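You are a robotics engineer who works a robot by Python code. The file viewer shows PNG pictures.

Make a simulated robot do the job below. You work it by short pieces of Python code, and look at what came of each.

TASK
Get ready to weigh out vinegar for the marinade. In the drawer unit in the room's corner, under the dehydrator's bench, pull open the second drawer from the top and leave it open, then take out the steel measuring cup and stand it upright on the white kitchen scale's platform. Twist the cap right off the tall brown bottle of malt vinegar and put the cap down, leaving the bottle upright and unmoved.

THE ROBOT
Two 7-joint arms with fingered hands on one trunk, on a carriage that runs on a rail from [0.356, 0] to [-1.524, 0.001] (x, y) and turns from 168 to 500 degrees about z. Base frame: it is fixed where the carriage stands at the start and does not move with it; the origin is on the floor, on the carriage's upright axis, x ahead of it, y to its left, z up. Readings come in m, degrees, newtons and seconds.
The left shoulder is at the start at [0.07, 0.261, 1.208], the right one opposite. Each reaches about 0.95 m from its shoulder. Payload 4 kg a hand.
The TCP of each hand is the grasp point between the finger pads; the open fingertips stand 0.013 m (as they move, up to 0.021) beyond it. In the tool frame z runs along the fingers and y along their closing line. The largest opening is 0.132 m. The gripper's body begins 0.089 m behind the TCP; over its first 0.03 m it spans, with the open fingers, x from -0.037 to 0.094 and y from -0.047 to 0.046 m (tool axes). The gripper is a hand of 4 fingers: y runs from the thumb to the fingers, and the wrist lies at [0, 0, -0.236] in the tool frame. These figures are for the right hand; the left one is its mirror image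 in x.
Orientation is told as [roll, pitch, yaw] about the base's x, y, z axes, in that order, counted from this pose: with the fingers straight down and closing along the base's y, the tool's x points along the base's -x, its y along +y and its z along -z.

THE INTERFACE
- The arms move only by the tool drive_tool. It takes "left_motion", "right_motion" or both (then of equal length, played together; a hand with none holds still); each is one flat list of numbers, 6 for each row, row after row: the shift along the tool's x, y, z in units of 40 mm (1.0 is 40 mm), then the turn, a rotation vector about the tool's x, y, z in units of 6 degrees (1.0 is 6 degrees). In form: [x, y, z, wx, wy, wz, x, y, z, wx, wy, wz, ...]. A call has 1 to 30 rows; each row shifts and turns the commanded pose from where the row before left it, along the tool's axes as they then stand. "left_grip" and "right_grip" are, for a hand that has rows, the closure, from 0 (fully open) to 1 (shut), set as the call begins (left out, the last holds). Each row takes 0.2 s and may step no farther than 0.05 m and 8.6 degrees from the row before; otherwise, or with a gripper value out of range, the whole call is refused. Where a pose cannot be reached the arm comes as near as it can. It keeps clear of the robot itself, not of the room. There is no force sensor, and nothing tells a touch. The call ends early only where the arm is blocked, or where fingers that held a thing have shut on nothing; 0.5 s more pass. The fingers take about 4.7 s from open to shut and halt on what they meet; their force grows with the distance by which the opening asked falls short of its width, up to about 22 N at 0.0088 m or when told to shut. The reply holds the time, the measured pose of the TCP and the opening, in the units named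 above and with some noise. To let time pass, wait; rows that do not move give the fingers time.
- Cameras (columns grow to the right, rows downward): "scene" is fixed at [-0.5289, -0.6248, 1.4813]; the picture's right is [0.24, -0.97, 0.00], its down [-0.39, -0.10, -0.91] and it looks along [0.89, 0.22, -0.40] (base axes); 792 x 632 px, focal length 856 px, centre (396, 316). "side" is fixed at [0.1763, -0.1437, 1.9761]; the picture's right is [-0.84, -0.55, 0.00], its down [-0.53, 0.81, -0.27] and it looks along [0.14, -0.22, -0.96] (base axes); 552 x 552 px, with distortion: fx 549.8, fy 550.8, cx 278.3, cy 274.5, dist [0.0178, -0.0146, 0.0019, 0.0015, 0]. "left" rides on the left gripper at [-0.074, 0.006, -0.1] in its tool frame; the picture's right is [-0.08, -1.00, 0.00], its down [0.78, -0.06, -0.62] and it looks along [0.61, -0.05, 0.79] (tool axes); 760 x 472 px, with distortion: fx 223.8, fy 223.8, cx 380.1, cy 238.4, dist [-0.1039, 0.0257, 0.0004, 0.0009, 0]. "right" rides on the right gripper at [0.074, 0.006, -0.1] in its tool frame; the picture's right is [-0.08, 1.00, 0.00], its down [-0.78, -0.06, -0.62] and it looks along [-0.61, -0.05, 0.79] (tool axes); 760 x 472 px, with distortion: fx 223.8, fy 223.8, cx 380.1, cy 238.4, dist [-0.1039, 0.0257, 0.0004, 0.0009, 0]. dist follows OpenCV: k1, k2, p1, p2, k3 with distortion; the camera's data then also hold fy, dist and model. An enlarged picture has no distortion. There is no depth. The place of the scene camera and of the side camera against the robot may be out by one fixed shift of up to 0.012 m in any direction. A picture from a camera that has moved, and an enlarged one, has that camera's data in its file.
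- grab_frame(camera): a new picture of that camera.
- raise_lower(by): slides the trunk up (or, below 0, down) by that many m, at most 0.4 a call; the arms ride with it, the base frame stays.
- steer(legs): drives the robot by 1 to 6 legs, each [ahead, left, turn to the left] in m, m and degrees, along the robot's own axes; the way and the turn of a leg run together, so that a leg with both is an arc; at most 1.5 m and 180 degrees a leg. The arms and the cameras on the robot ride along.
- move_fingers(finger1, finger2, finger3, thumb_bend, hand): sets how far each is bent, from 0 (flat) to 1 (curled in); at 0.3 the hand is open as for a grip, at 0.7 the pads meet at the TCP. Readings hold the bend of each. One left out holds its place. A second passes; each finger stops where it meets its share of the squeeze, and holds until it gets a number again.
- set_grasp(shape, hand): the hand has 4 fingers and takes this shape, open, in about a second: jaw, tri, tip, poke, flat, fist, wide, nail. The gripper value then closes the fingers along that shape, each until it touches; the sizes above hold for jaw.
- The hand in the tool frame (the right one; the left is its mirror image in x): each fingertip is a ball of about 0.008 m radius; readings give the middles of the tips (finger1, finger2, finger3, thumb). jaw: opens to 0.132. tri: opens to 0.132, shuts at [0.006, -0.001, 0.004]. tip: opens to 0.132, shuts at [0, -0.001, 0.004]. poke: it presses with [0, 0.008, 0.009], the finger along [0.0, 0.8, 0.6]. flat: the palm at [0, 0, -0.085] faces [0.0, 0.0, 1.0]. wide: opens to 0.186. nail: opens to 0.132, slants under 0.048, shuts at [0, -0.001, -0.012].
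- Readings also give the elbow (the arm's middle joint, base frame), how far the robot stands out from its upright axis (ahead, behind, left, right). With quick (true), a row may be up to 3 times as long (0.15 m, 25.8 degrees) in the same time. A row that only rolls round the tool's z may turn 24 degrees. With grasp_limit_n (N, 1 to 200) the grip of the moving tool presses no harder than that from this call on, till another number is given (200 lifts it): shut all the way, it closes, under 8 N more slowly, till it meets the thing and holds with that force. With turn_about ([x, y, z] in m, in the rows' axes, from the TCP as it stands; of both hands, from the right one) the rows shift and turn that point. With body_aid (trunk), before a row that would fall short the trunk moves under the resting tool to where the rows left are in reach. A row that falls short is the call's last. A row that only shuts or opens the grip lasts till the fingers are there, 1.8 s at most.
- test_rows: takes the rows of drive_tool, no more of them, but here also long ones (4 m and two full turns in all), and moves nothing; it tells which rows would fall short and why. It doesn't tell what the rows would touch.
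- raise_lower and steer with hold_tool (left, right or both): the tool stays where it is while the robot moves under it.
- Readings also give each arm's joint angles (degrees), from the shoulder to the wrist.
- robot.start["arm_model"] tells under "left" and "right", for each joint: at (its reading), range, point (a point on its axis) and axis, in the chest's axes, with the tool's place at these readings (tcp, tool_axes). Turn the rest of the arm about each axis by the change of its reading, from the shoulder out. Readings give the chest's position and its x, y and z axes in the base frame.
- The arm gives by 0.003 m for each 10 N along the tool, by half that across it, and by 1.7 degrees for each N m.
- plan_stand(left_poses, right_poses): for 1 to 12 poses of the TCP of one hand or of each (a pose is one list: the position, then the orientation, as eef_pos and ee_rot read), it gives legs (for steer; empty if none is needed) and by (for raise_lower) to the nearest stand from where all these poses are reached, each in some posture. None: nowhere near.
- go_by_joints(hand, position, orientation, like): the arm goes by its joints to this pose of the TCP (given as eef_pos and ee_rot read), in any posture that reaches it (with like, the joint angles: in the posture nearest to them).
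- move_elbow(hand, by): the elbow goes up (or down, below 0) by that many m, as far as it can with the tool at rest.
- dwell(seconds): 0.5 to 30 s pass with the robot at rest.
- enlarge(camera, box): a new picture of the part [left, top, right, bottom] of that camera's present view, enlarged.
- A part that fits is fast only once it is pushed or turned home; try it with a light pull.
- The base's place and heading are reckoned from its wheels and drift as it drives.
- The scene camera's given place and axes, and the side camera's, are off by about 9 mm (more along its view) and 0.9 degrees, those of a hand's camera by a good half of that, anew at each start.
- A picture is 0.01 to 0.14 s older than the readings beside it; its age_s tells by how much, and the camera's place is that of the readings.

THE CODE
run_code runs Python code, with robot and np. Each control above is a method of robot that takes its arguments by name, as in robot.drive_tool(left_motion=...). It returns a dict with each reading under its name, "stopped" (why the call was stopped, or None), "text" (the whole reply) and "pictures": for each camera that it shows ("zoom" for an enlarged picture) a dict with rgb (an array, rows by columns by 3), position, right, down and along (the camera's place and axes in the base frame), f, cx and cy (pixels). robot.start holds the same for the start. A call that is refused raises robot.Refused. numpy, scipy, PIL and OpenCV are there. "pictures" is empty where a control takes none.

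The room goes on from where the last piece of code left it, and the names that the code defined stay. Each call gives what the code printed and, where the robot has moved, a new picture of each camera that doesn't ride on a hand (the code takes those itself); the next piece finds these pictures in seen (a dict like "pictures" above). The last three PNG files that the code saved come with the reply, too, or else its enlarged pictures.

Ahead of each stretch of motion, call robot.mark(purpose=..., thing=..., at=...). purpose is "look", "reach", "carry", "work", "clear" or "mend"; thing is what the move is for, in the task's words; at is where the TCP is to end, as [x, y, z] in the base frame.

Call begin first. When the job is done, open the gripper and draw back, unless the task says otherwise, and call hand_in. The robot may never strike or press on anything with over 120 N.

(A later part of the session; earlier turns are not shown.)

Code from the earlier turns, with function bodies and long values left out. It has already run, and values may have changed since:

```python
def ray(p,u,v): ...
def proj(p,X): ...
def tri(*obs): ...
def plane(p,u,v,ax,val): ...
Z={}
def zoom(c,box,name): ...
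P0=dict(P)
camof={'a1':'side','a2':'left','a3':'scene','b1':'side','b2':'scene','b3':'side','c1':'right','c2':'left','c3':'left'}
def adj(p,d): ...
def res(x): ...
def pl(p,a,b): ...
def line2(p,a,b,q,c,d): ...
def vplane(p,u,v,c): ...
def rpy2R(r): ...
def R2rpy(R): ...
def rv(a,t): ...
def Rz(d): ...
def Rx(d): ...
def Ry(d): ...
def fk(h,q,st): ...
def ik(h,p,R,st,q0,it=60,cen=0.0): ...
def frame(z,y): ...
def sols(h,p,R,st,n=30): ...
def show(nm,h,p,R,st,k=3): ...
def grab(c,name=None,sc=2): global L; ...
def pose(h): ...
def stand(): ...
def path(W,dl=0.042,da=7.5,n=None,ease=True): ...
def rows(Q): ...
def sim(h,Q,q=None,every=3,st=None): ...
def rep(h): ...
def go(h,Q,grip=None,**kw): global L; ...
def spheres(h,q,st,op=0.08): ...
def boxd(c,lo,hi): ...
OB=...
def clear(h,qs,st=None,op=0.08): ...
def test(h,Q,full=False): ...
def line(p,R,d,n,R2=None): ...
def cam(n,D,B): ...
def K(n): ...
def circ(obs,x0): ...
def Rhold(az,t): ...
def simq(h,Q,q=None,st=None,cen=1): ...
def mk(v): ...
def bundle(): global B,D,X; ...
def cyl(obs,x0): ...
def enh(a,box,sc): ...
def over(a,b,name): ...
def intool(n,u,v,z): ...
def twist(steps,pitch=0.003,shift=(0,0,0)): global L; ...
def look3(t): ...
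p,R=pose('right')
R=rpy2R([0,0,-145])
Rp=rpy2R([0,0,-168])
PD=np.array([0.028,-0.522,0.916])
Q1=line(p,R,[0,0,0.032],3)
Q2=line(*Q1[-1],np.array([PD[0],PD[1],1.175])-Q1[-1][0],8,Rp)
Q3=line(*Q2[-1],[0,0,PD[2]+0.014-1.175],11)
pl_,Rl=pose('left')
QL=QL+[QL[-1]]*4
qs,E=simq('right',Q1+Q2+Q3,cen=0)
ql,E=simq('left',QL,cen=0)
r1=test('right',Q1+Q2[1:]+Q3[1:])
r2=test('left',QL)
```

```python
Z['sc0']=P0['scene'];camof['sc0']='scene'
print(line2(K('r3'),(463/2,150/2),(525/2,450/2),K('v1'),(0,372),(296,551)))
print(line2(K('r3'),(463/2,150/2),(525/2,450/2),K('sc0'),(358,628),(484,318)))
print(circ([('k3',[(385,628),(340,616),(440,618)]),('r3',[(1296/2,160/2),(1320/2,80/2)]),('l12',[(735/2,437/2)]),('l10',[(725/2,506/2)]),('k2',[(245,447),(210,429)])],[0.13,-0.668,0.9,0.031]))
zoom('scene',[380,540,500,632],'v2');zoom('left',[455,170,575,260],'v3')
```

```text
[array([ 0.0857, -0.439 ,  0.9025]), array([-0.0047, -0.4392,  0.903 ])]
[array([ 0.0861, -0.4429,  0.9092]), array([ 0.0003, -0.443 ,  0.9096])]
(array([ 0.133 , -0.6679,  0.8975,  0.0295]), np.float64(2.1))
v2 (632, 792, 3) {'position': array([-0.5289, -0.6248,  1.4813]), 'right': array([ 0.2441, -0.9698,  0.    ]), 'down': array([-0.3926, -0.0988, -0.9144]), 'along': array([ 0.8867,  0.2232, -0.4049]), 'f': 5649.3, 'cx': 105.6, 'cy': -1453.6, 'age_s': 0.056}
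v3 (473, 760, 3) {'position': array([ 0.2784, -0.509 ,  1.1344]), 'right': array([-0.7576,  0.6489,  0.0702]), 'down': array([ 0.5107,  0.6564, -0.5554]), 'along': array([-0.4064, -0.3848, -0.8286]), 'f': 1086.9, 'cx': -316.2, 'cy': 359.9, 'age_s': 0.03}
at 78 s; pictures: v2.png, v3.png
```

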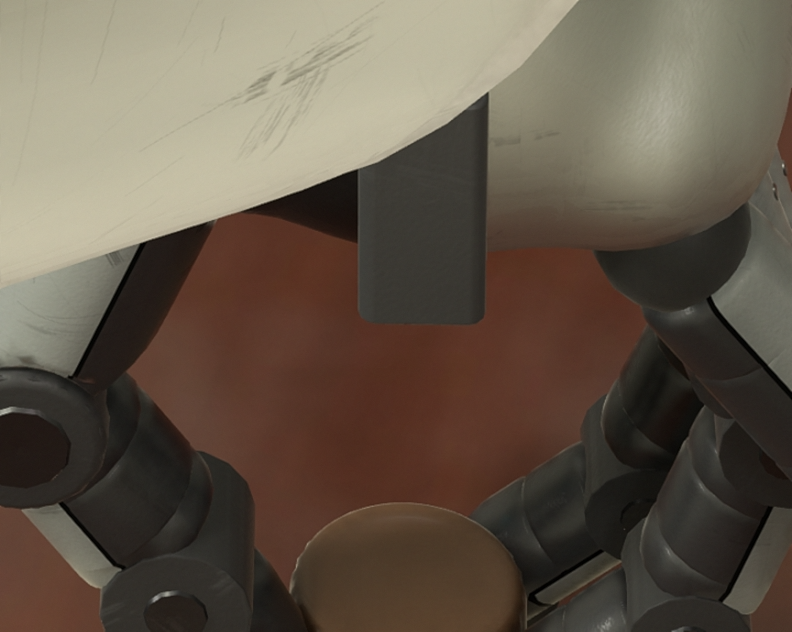

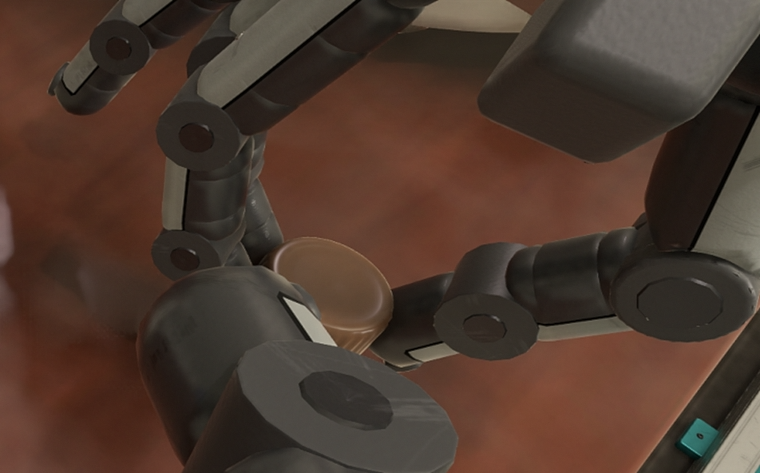

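```python
p,R=pose('right')
go('right',line(p,R,[0,0,0.9138-p[2]],3))
zoom('right',[340,150,420,240],'w1')
robot.mark(purpose='clear',thing='cap of the malt vinegar bottle',at=[0.0,-0.47,1.13])
L=robot.drive_tool(right_motion=[0]*6,right_grip=0.55);rep('right')
zoom('right',[340,150,420,240],'w2');zoom('side',[400,230,540,370],'w3')
```

```text
t 79.5 stopped None right [0.0262, -0.5236, 0.915] [-0.1, 0.0, -167.9] w 0.0222 
 q [85.3, 24.6, -108.4, 89.0, -94.2, 69.6, -113.1] elbow [-0.2851, -0.4983, 1.2683] chest [-0.0001, -0.0004, 1.3081] 
 bend [0.67, 0.64, 0.27, 0.62] tips [[0.0237, 0.0132, 0.0053], [0.0005, 0.0192, 0.0051], [-0.0227, 0.0777, 0.0032], [0.0001, -0.021, 0.0025]]
 err [-0.0013 -0.0005  0.0012] 0.0
w1 (473, 760, 3) {'position': array([ 0.1006, -0.5128,  1.0135]), 'right': array([ 0.1318, -0.9913, -0.0011]), 'down': array([-0.7802, -0.1044,  0.6168]), 'along': array([-0.6115, -0.0805, -0.7871]), 'f': 1152.5, 'cx': 380.9, 'cy': 464.5, 'age_s': 0.033}
t 81.2 stopped None right [0.0261, -0.5237, 0.9153] [-0.1, 0.0, -167.9] w 0.0584 
 q [85.3, 24.6, -108.4, 89.0, -94.2, 69.6, -113.0] elbow [-0.2851, -0.4983, 1.2683] chest [-0.0001, -0.0004, 1.3081] 
 bend [0.52, 0.52, 0.04, 0.52] tips [[0.0229, 0.0366, 0.0046], [0.0007, 0.0376, 0.0052], [-0.0231, 0.0982, -0.009], [-0.0006, -0.0389, 0.0041]]
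w2 (473, 760, 3) {'position': array([ 0.1005, -0.5128,  1.0137]), 'right': array([ 0.1318, -0.9913, -0.0007]), 'down': array([-0.7803, -0.1041,  0.6166]), 'along': array([-0.6113, -0.0807, -0.7872]), 'f': 1152.5, 'cx': 380.9, 'cy': 464.5, 'age_s': 0.039}
w3 (552, 552, 3) {'position': array([ 0.1763, -0.1437,  1.9761]), 'right': array([-0.8384, -0.545 ,  0.    ]), 'down': array([-0.5255,  0.8084, -0.2651]), 'along': array([ 0.1445, -0.2223, -0.9642]), 'f': 2176.5, 'cx': -479.6, 'cy': 176.0, 'age_s': 0.066}
at 81 s; pictures: scene, side, w1.png, w2.png, w3.png
```

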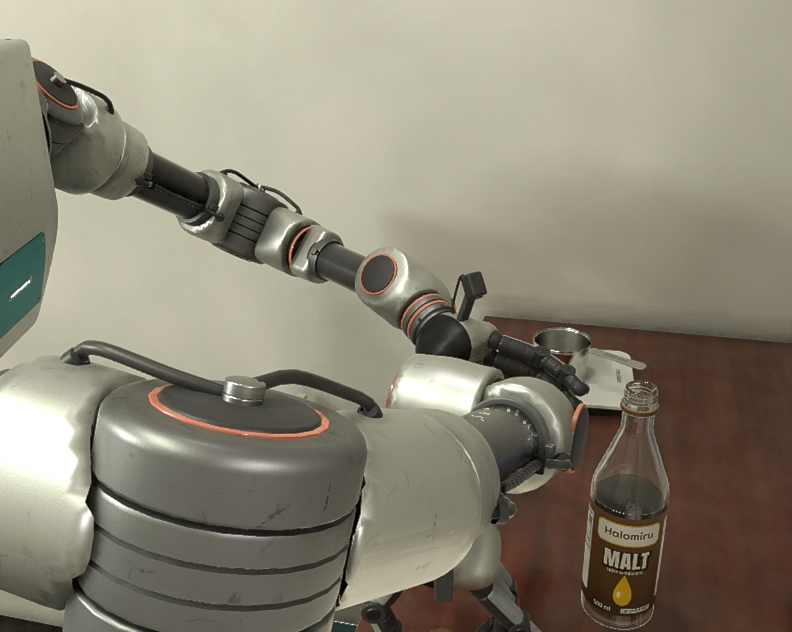

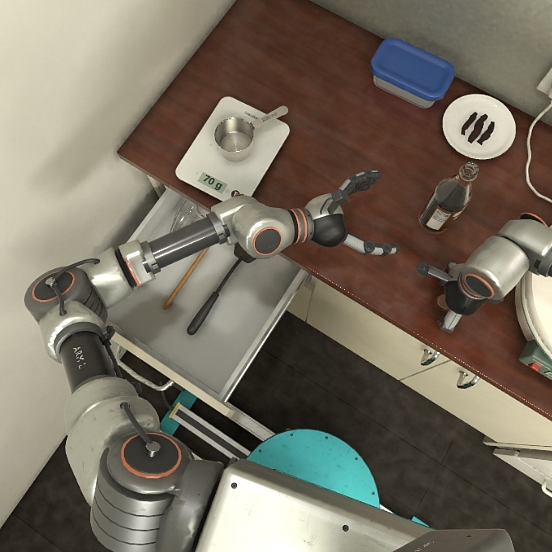

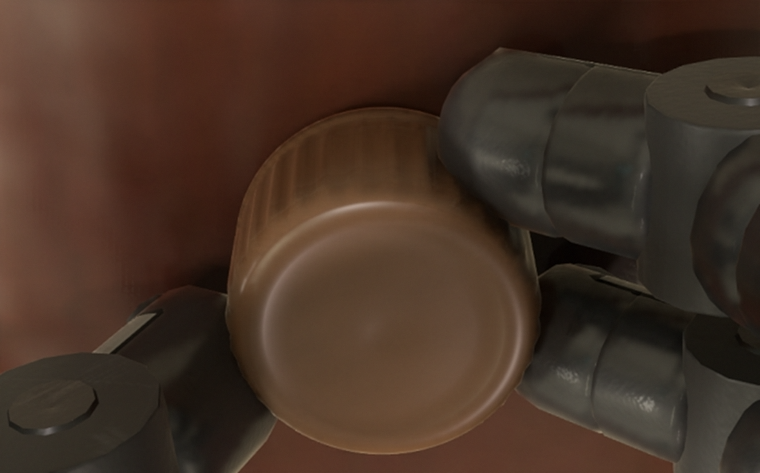

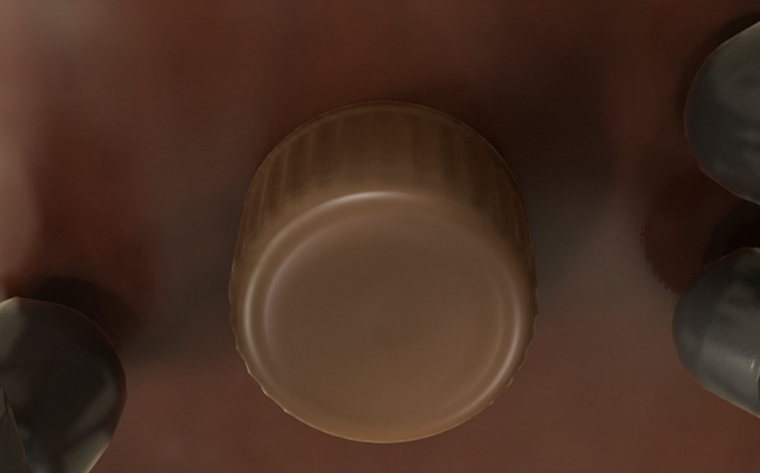

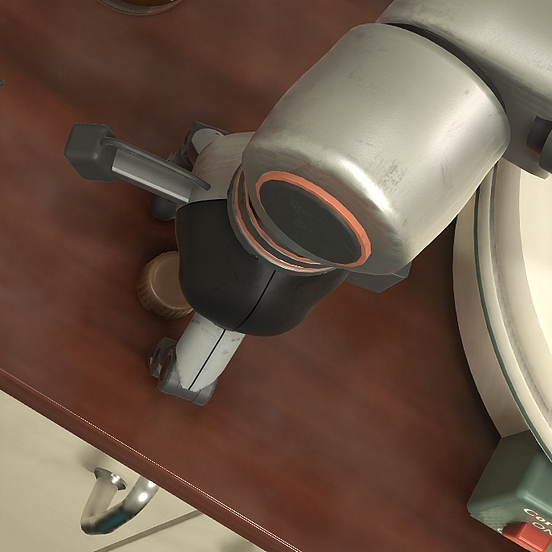

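```python
p,R=pose('right')
Q=path([(p,R),(p+[0,0.003,0.06],R),([0.015,-0.44,1.14],R)])
r=test('right',Q)
if 'every row' in r['text']:
    robot.mark(purpose='clear',thing='cap of the malt vinegar bottle',at=[0.015,-0.44,1.14])
    go('right',Q,grip=0.0)
zoom('scene',[500,360,760,632],'x1');over('k1','x1','x1.png')
zoom('side',[50,80,330,430],'x2');zoom('side',[370,140,552,330],'x3')
```

```text
every row is in reach
t 83.6 stopped None right [0.0163, -0.4353, 1.1391] [-0.1, 0.0, -167.9] w 0.1317 
 q [106.0, 29.0, -98.5, 109.6, -77.0, 84.9, -99.9] elbow [-0.3109, -0.4832, 1.399] chest [-0.0001, -0.0005, 1.3078] 
 bend [0.3, 0.3, 0.04, 0.3] tips [[0.0229, 0.0738, 0.0047], [0.0003, 0.0744, 0.0051], [-0.0231, 0.0982, -0.009], [0.0001, -0.0758, 0.0029]]
 err [ 0.0013  0.0047 -0.0009] 0.0
x1 (632, 792, 3) {'position': array([-0.5289, -0.6248,  1.4813]), 'right': array([ 0.2441, -0.9698,  0.    ]), 'down': array([-0.3926, -0.0988, -0.9144]), 'along': array([ 0.8867,  0.2232, -0.4049]), 'f': 1988.8, 'cx': -128.1, 'cy': -102.2, 'age_s': 0.089}
x2 (552, 552, 3) {'position': array([ 0.1763, -0.1437,  1.9761]), 'right': array([-0.8384, -0.545 ,  0.    ]), 'down': array([-0.5255,  0.8084, -0.2651]), 'along': array([ 0.1445, -0.2223, -0.9642]), 'f': 869.6, 'cx': 415.5, 'cy': 307.1, 'age_s': 0.057}
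x3 (552, 552, 3) {'position': array([ 0.1763, -0.1437,  1.9761]), 'right': array([-0.8384, -0.545 ,  0.    ]), 'down': array([-0.5255,  0.8084, -0.2651]), 'along': array([ 0.1445, -0.2223, -0.9642]), 'f': 1601.4, 'cx': -253.9, 'cy': 390.9, 'age_s': 0.057}
at 84 s; pictures: scene, side, x1.png, x2.png, x3.png
```

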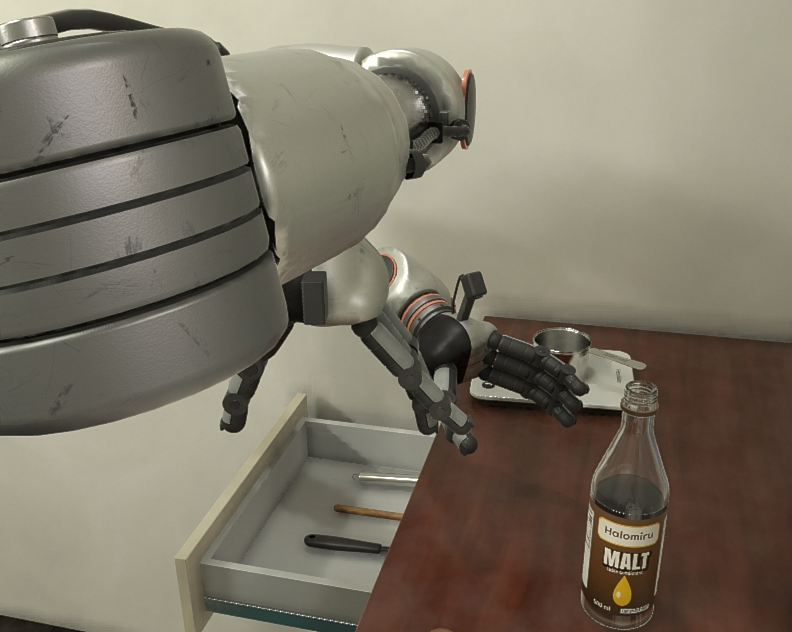

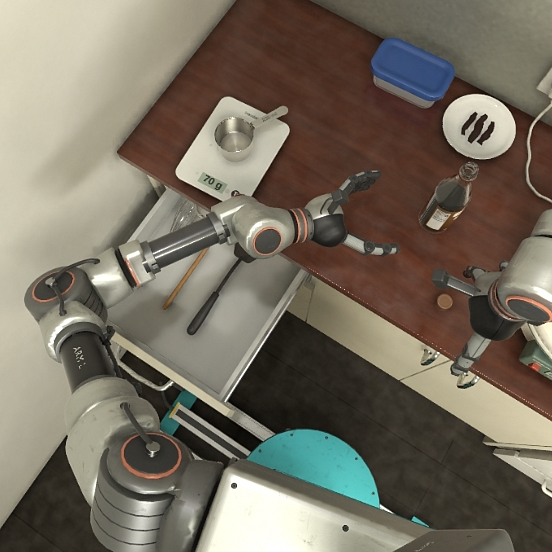

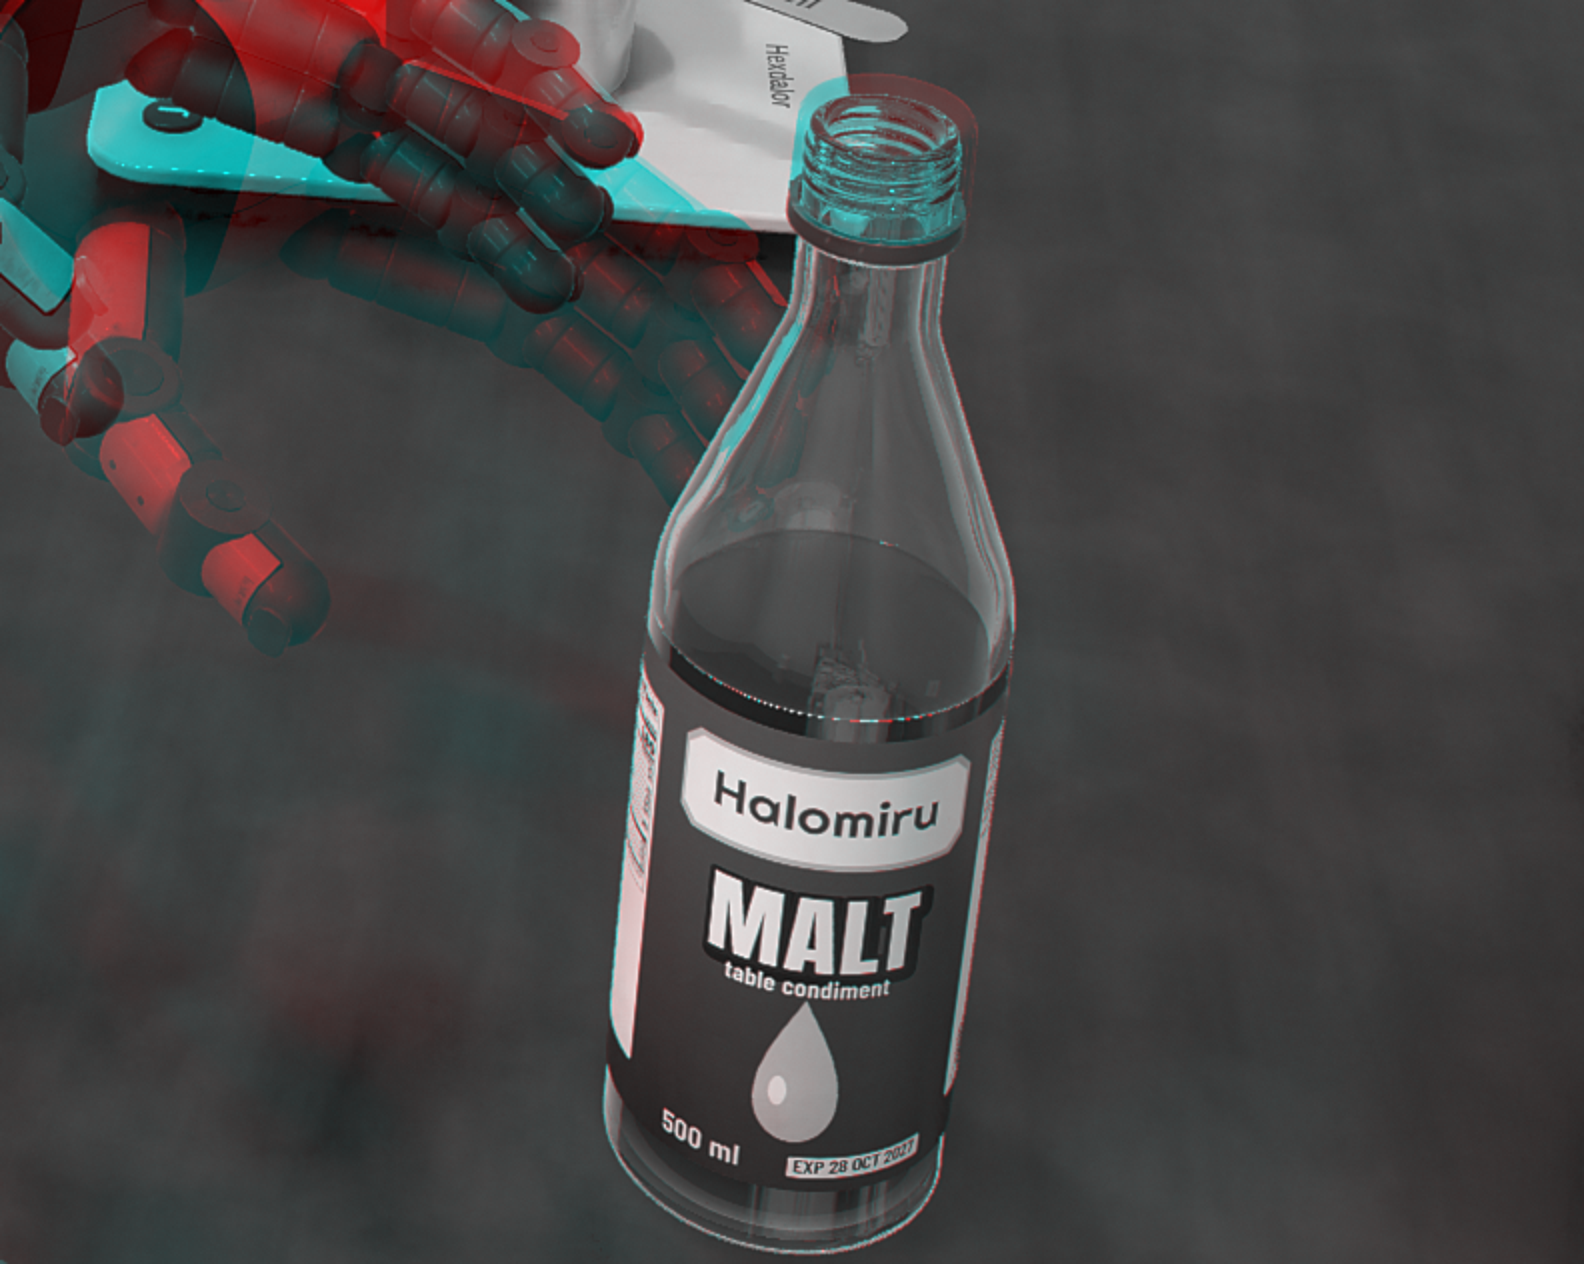

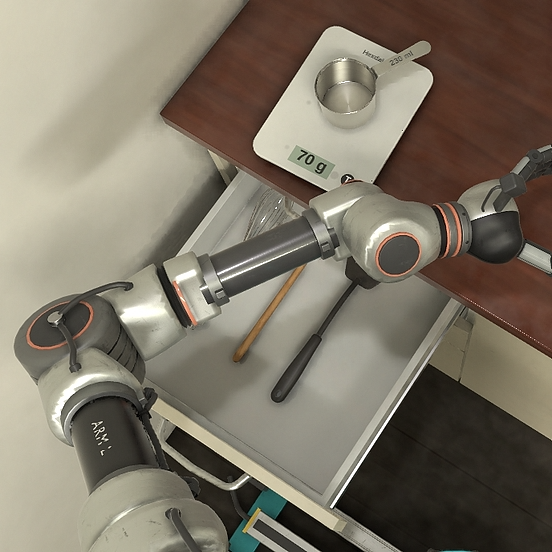

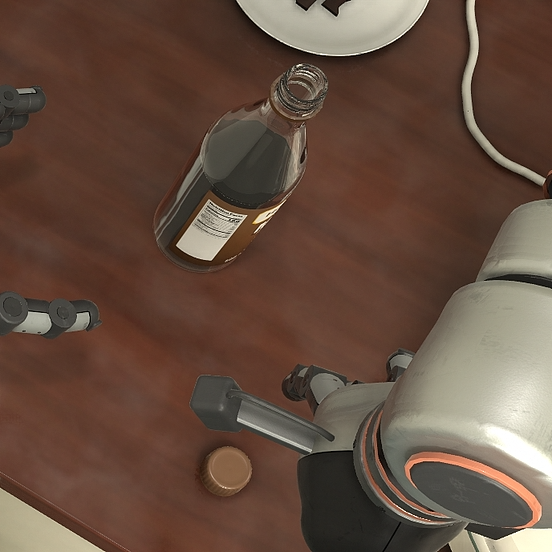

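Request:
hand_in()

```text
Handed in.
```

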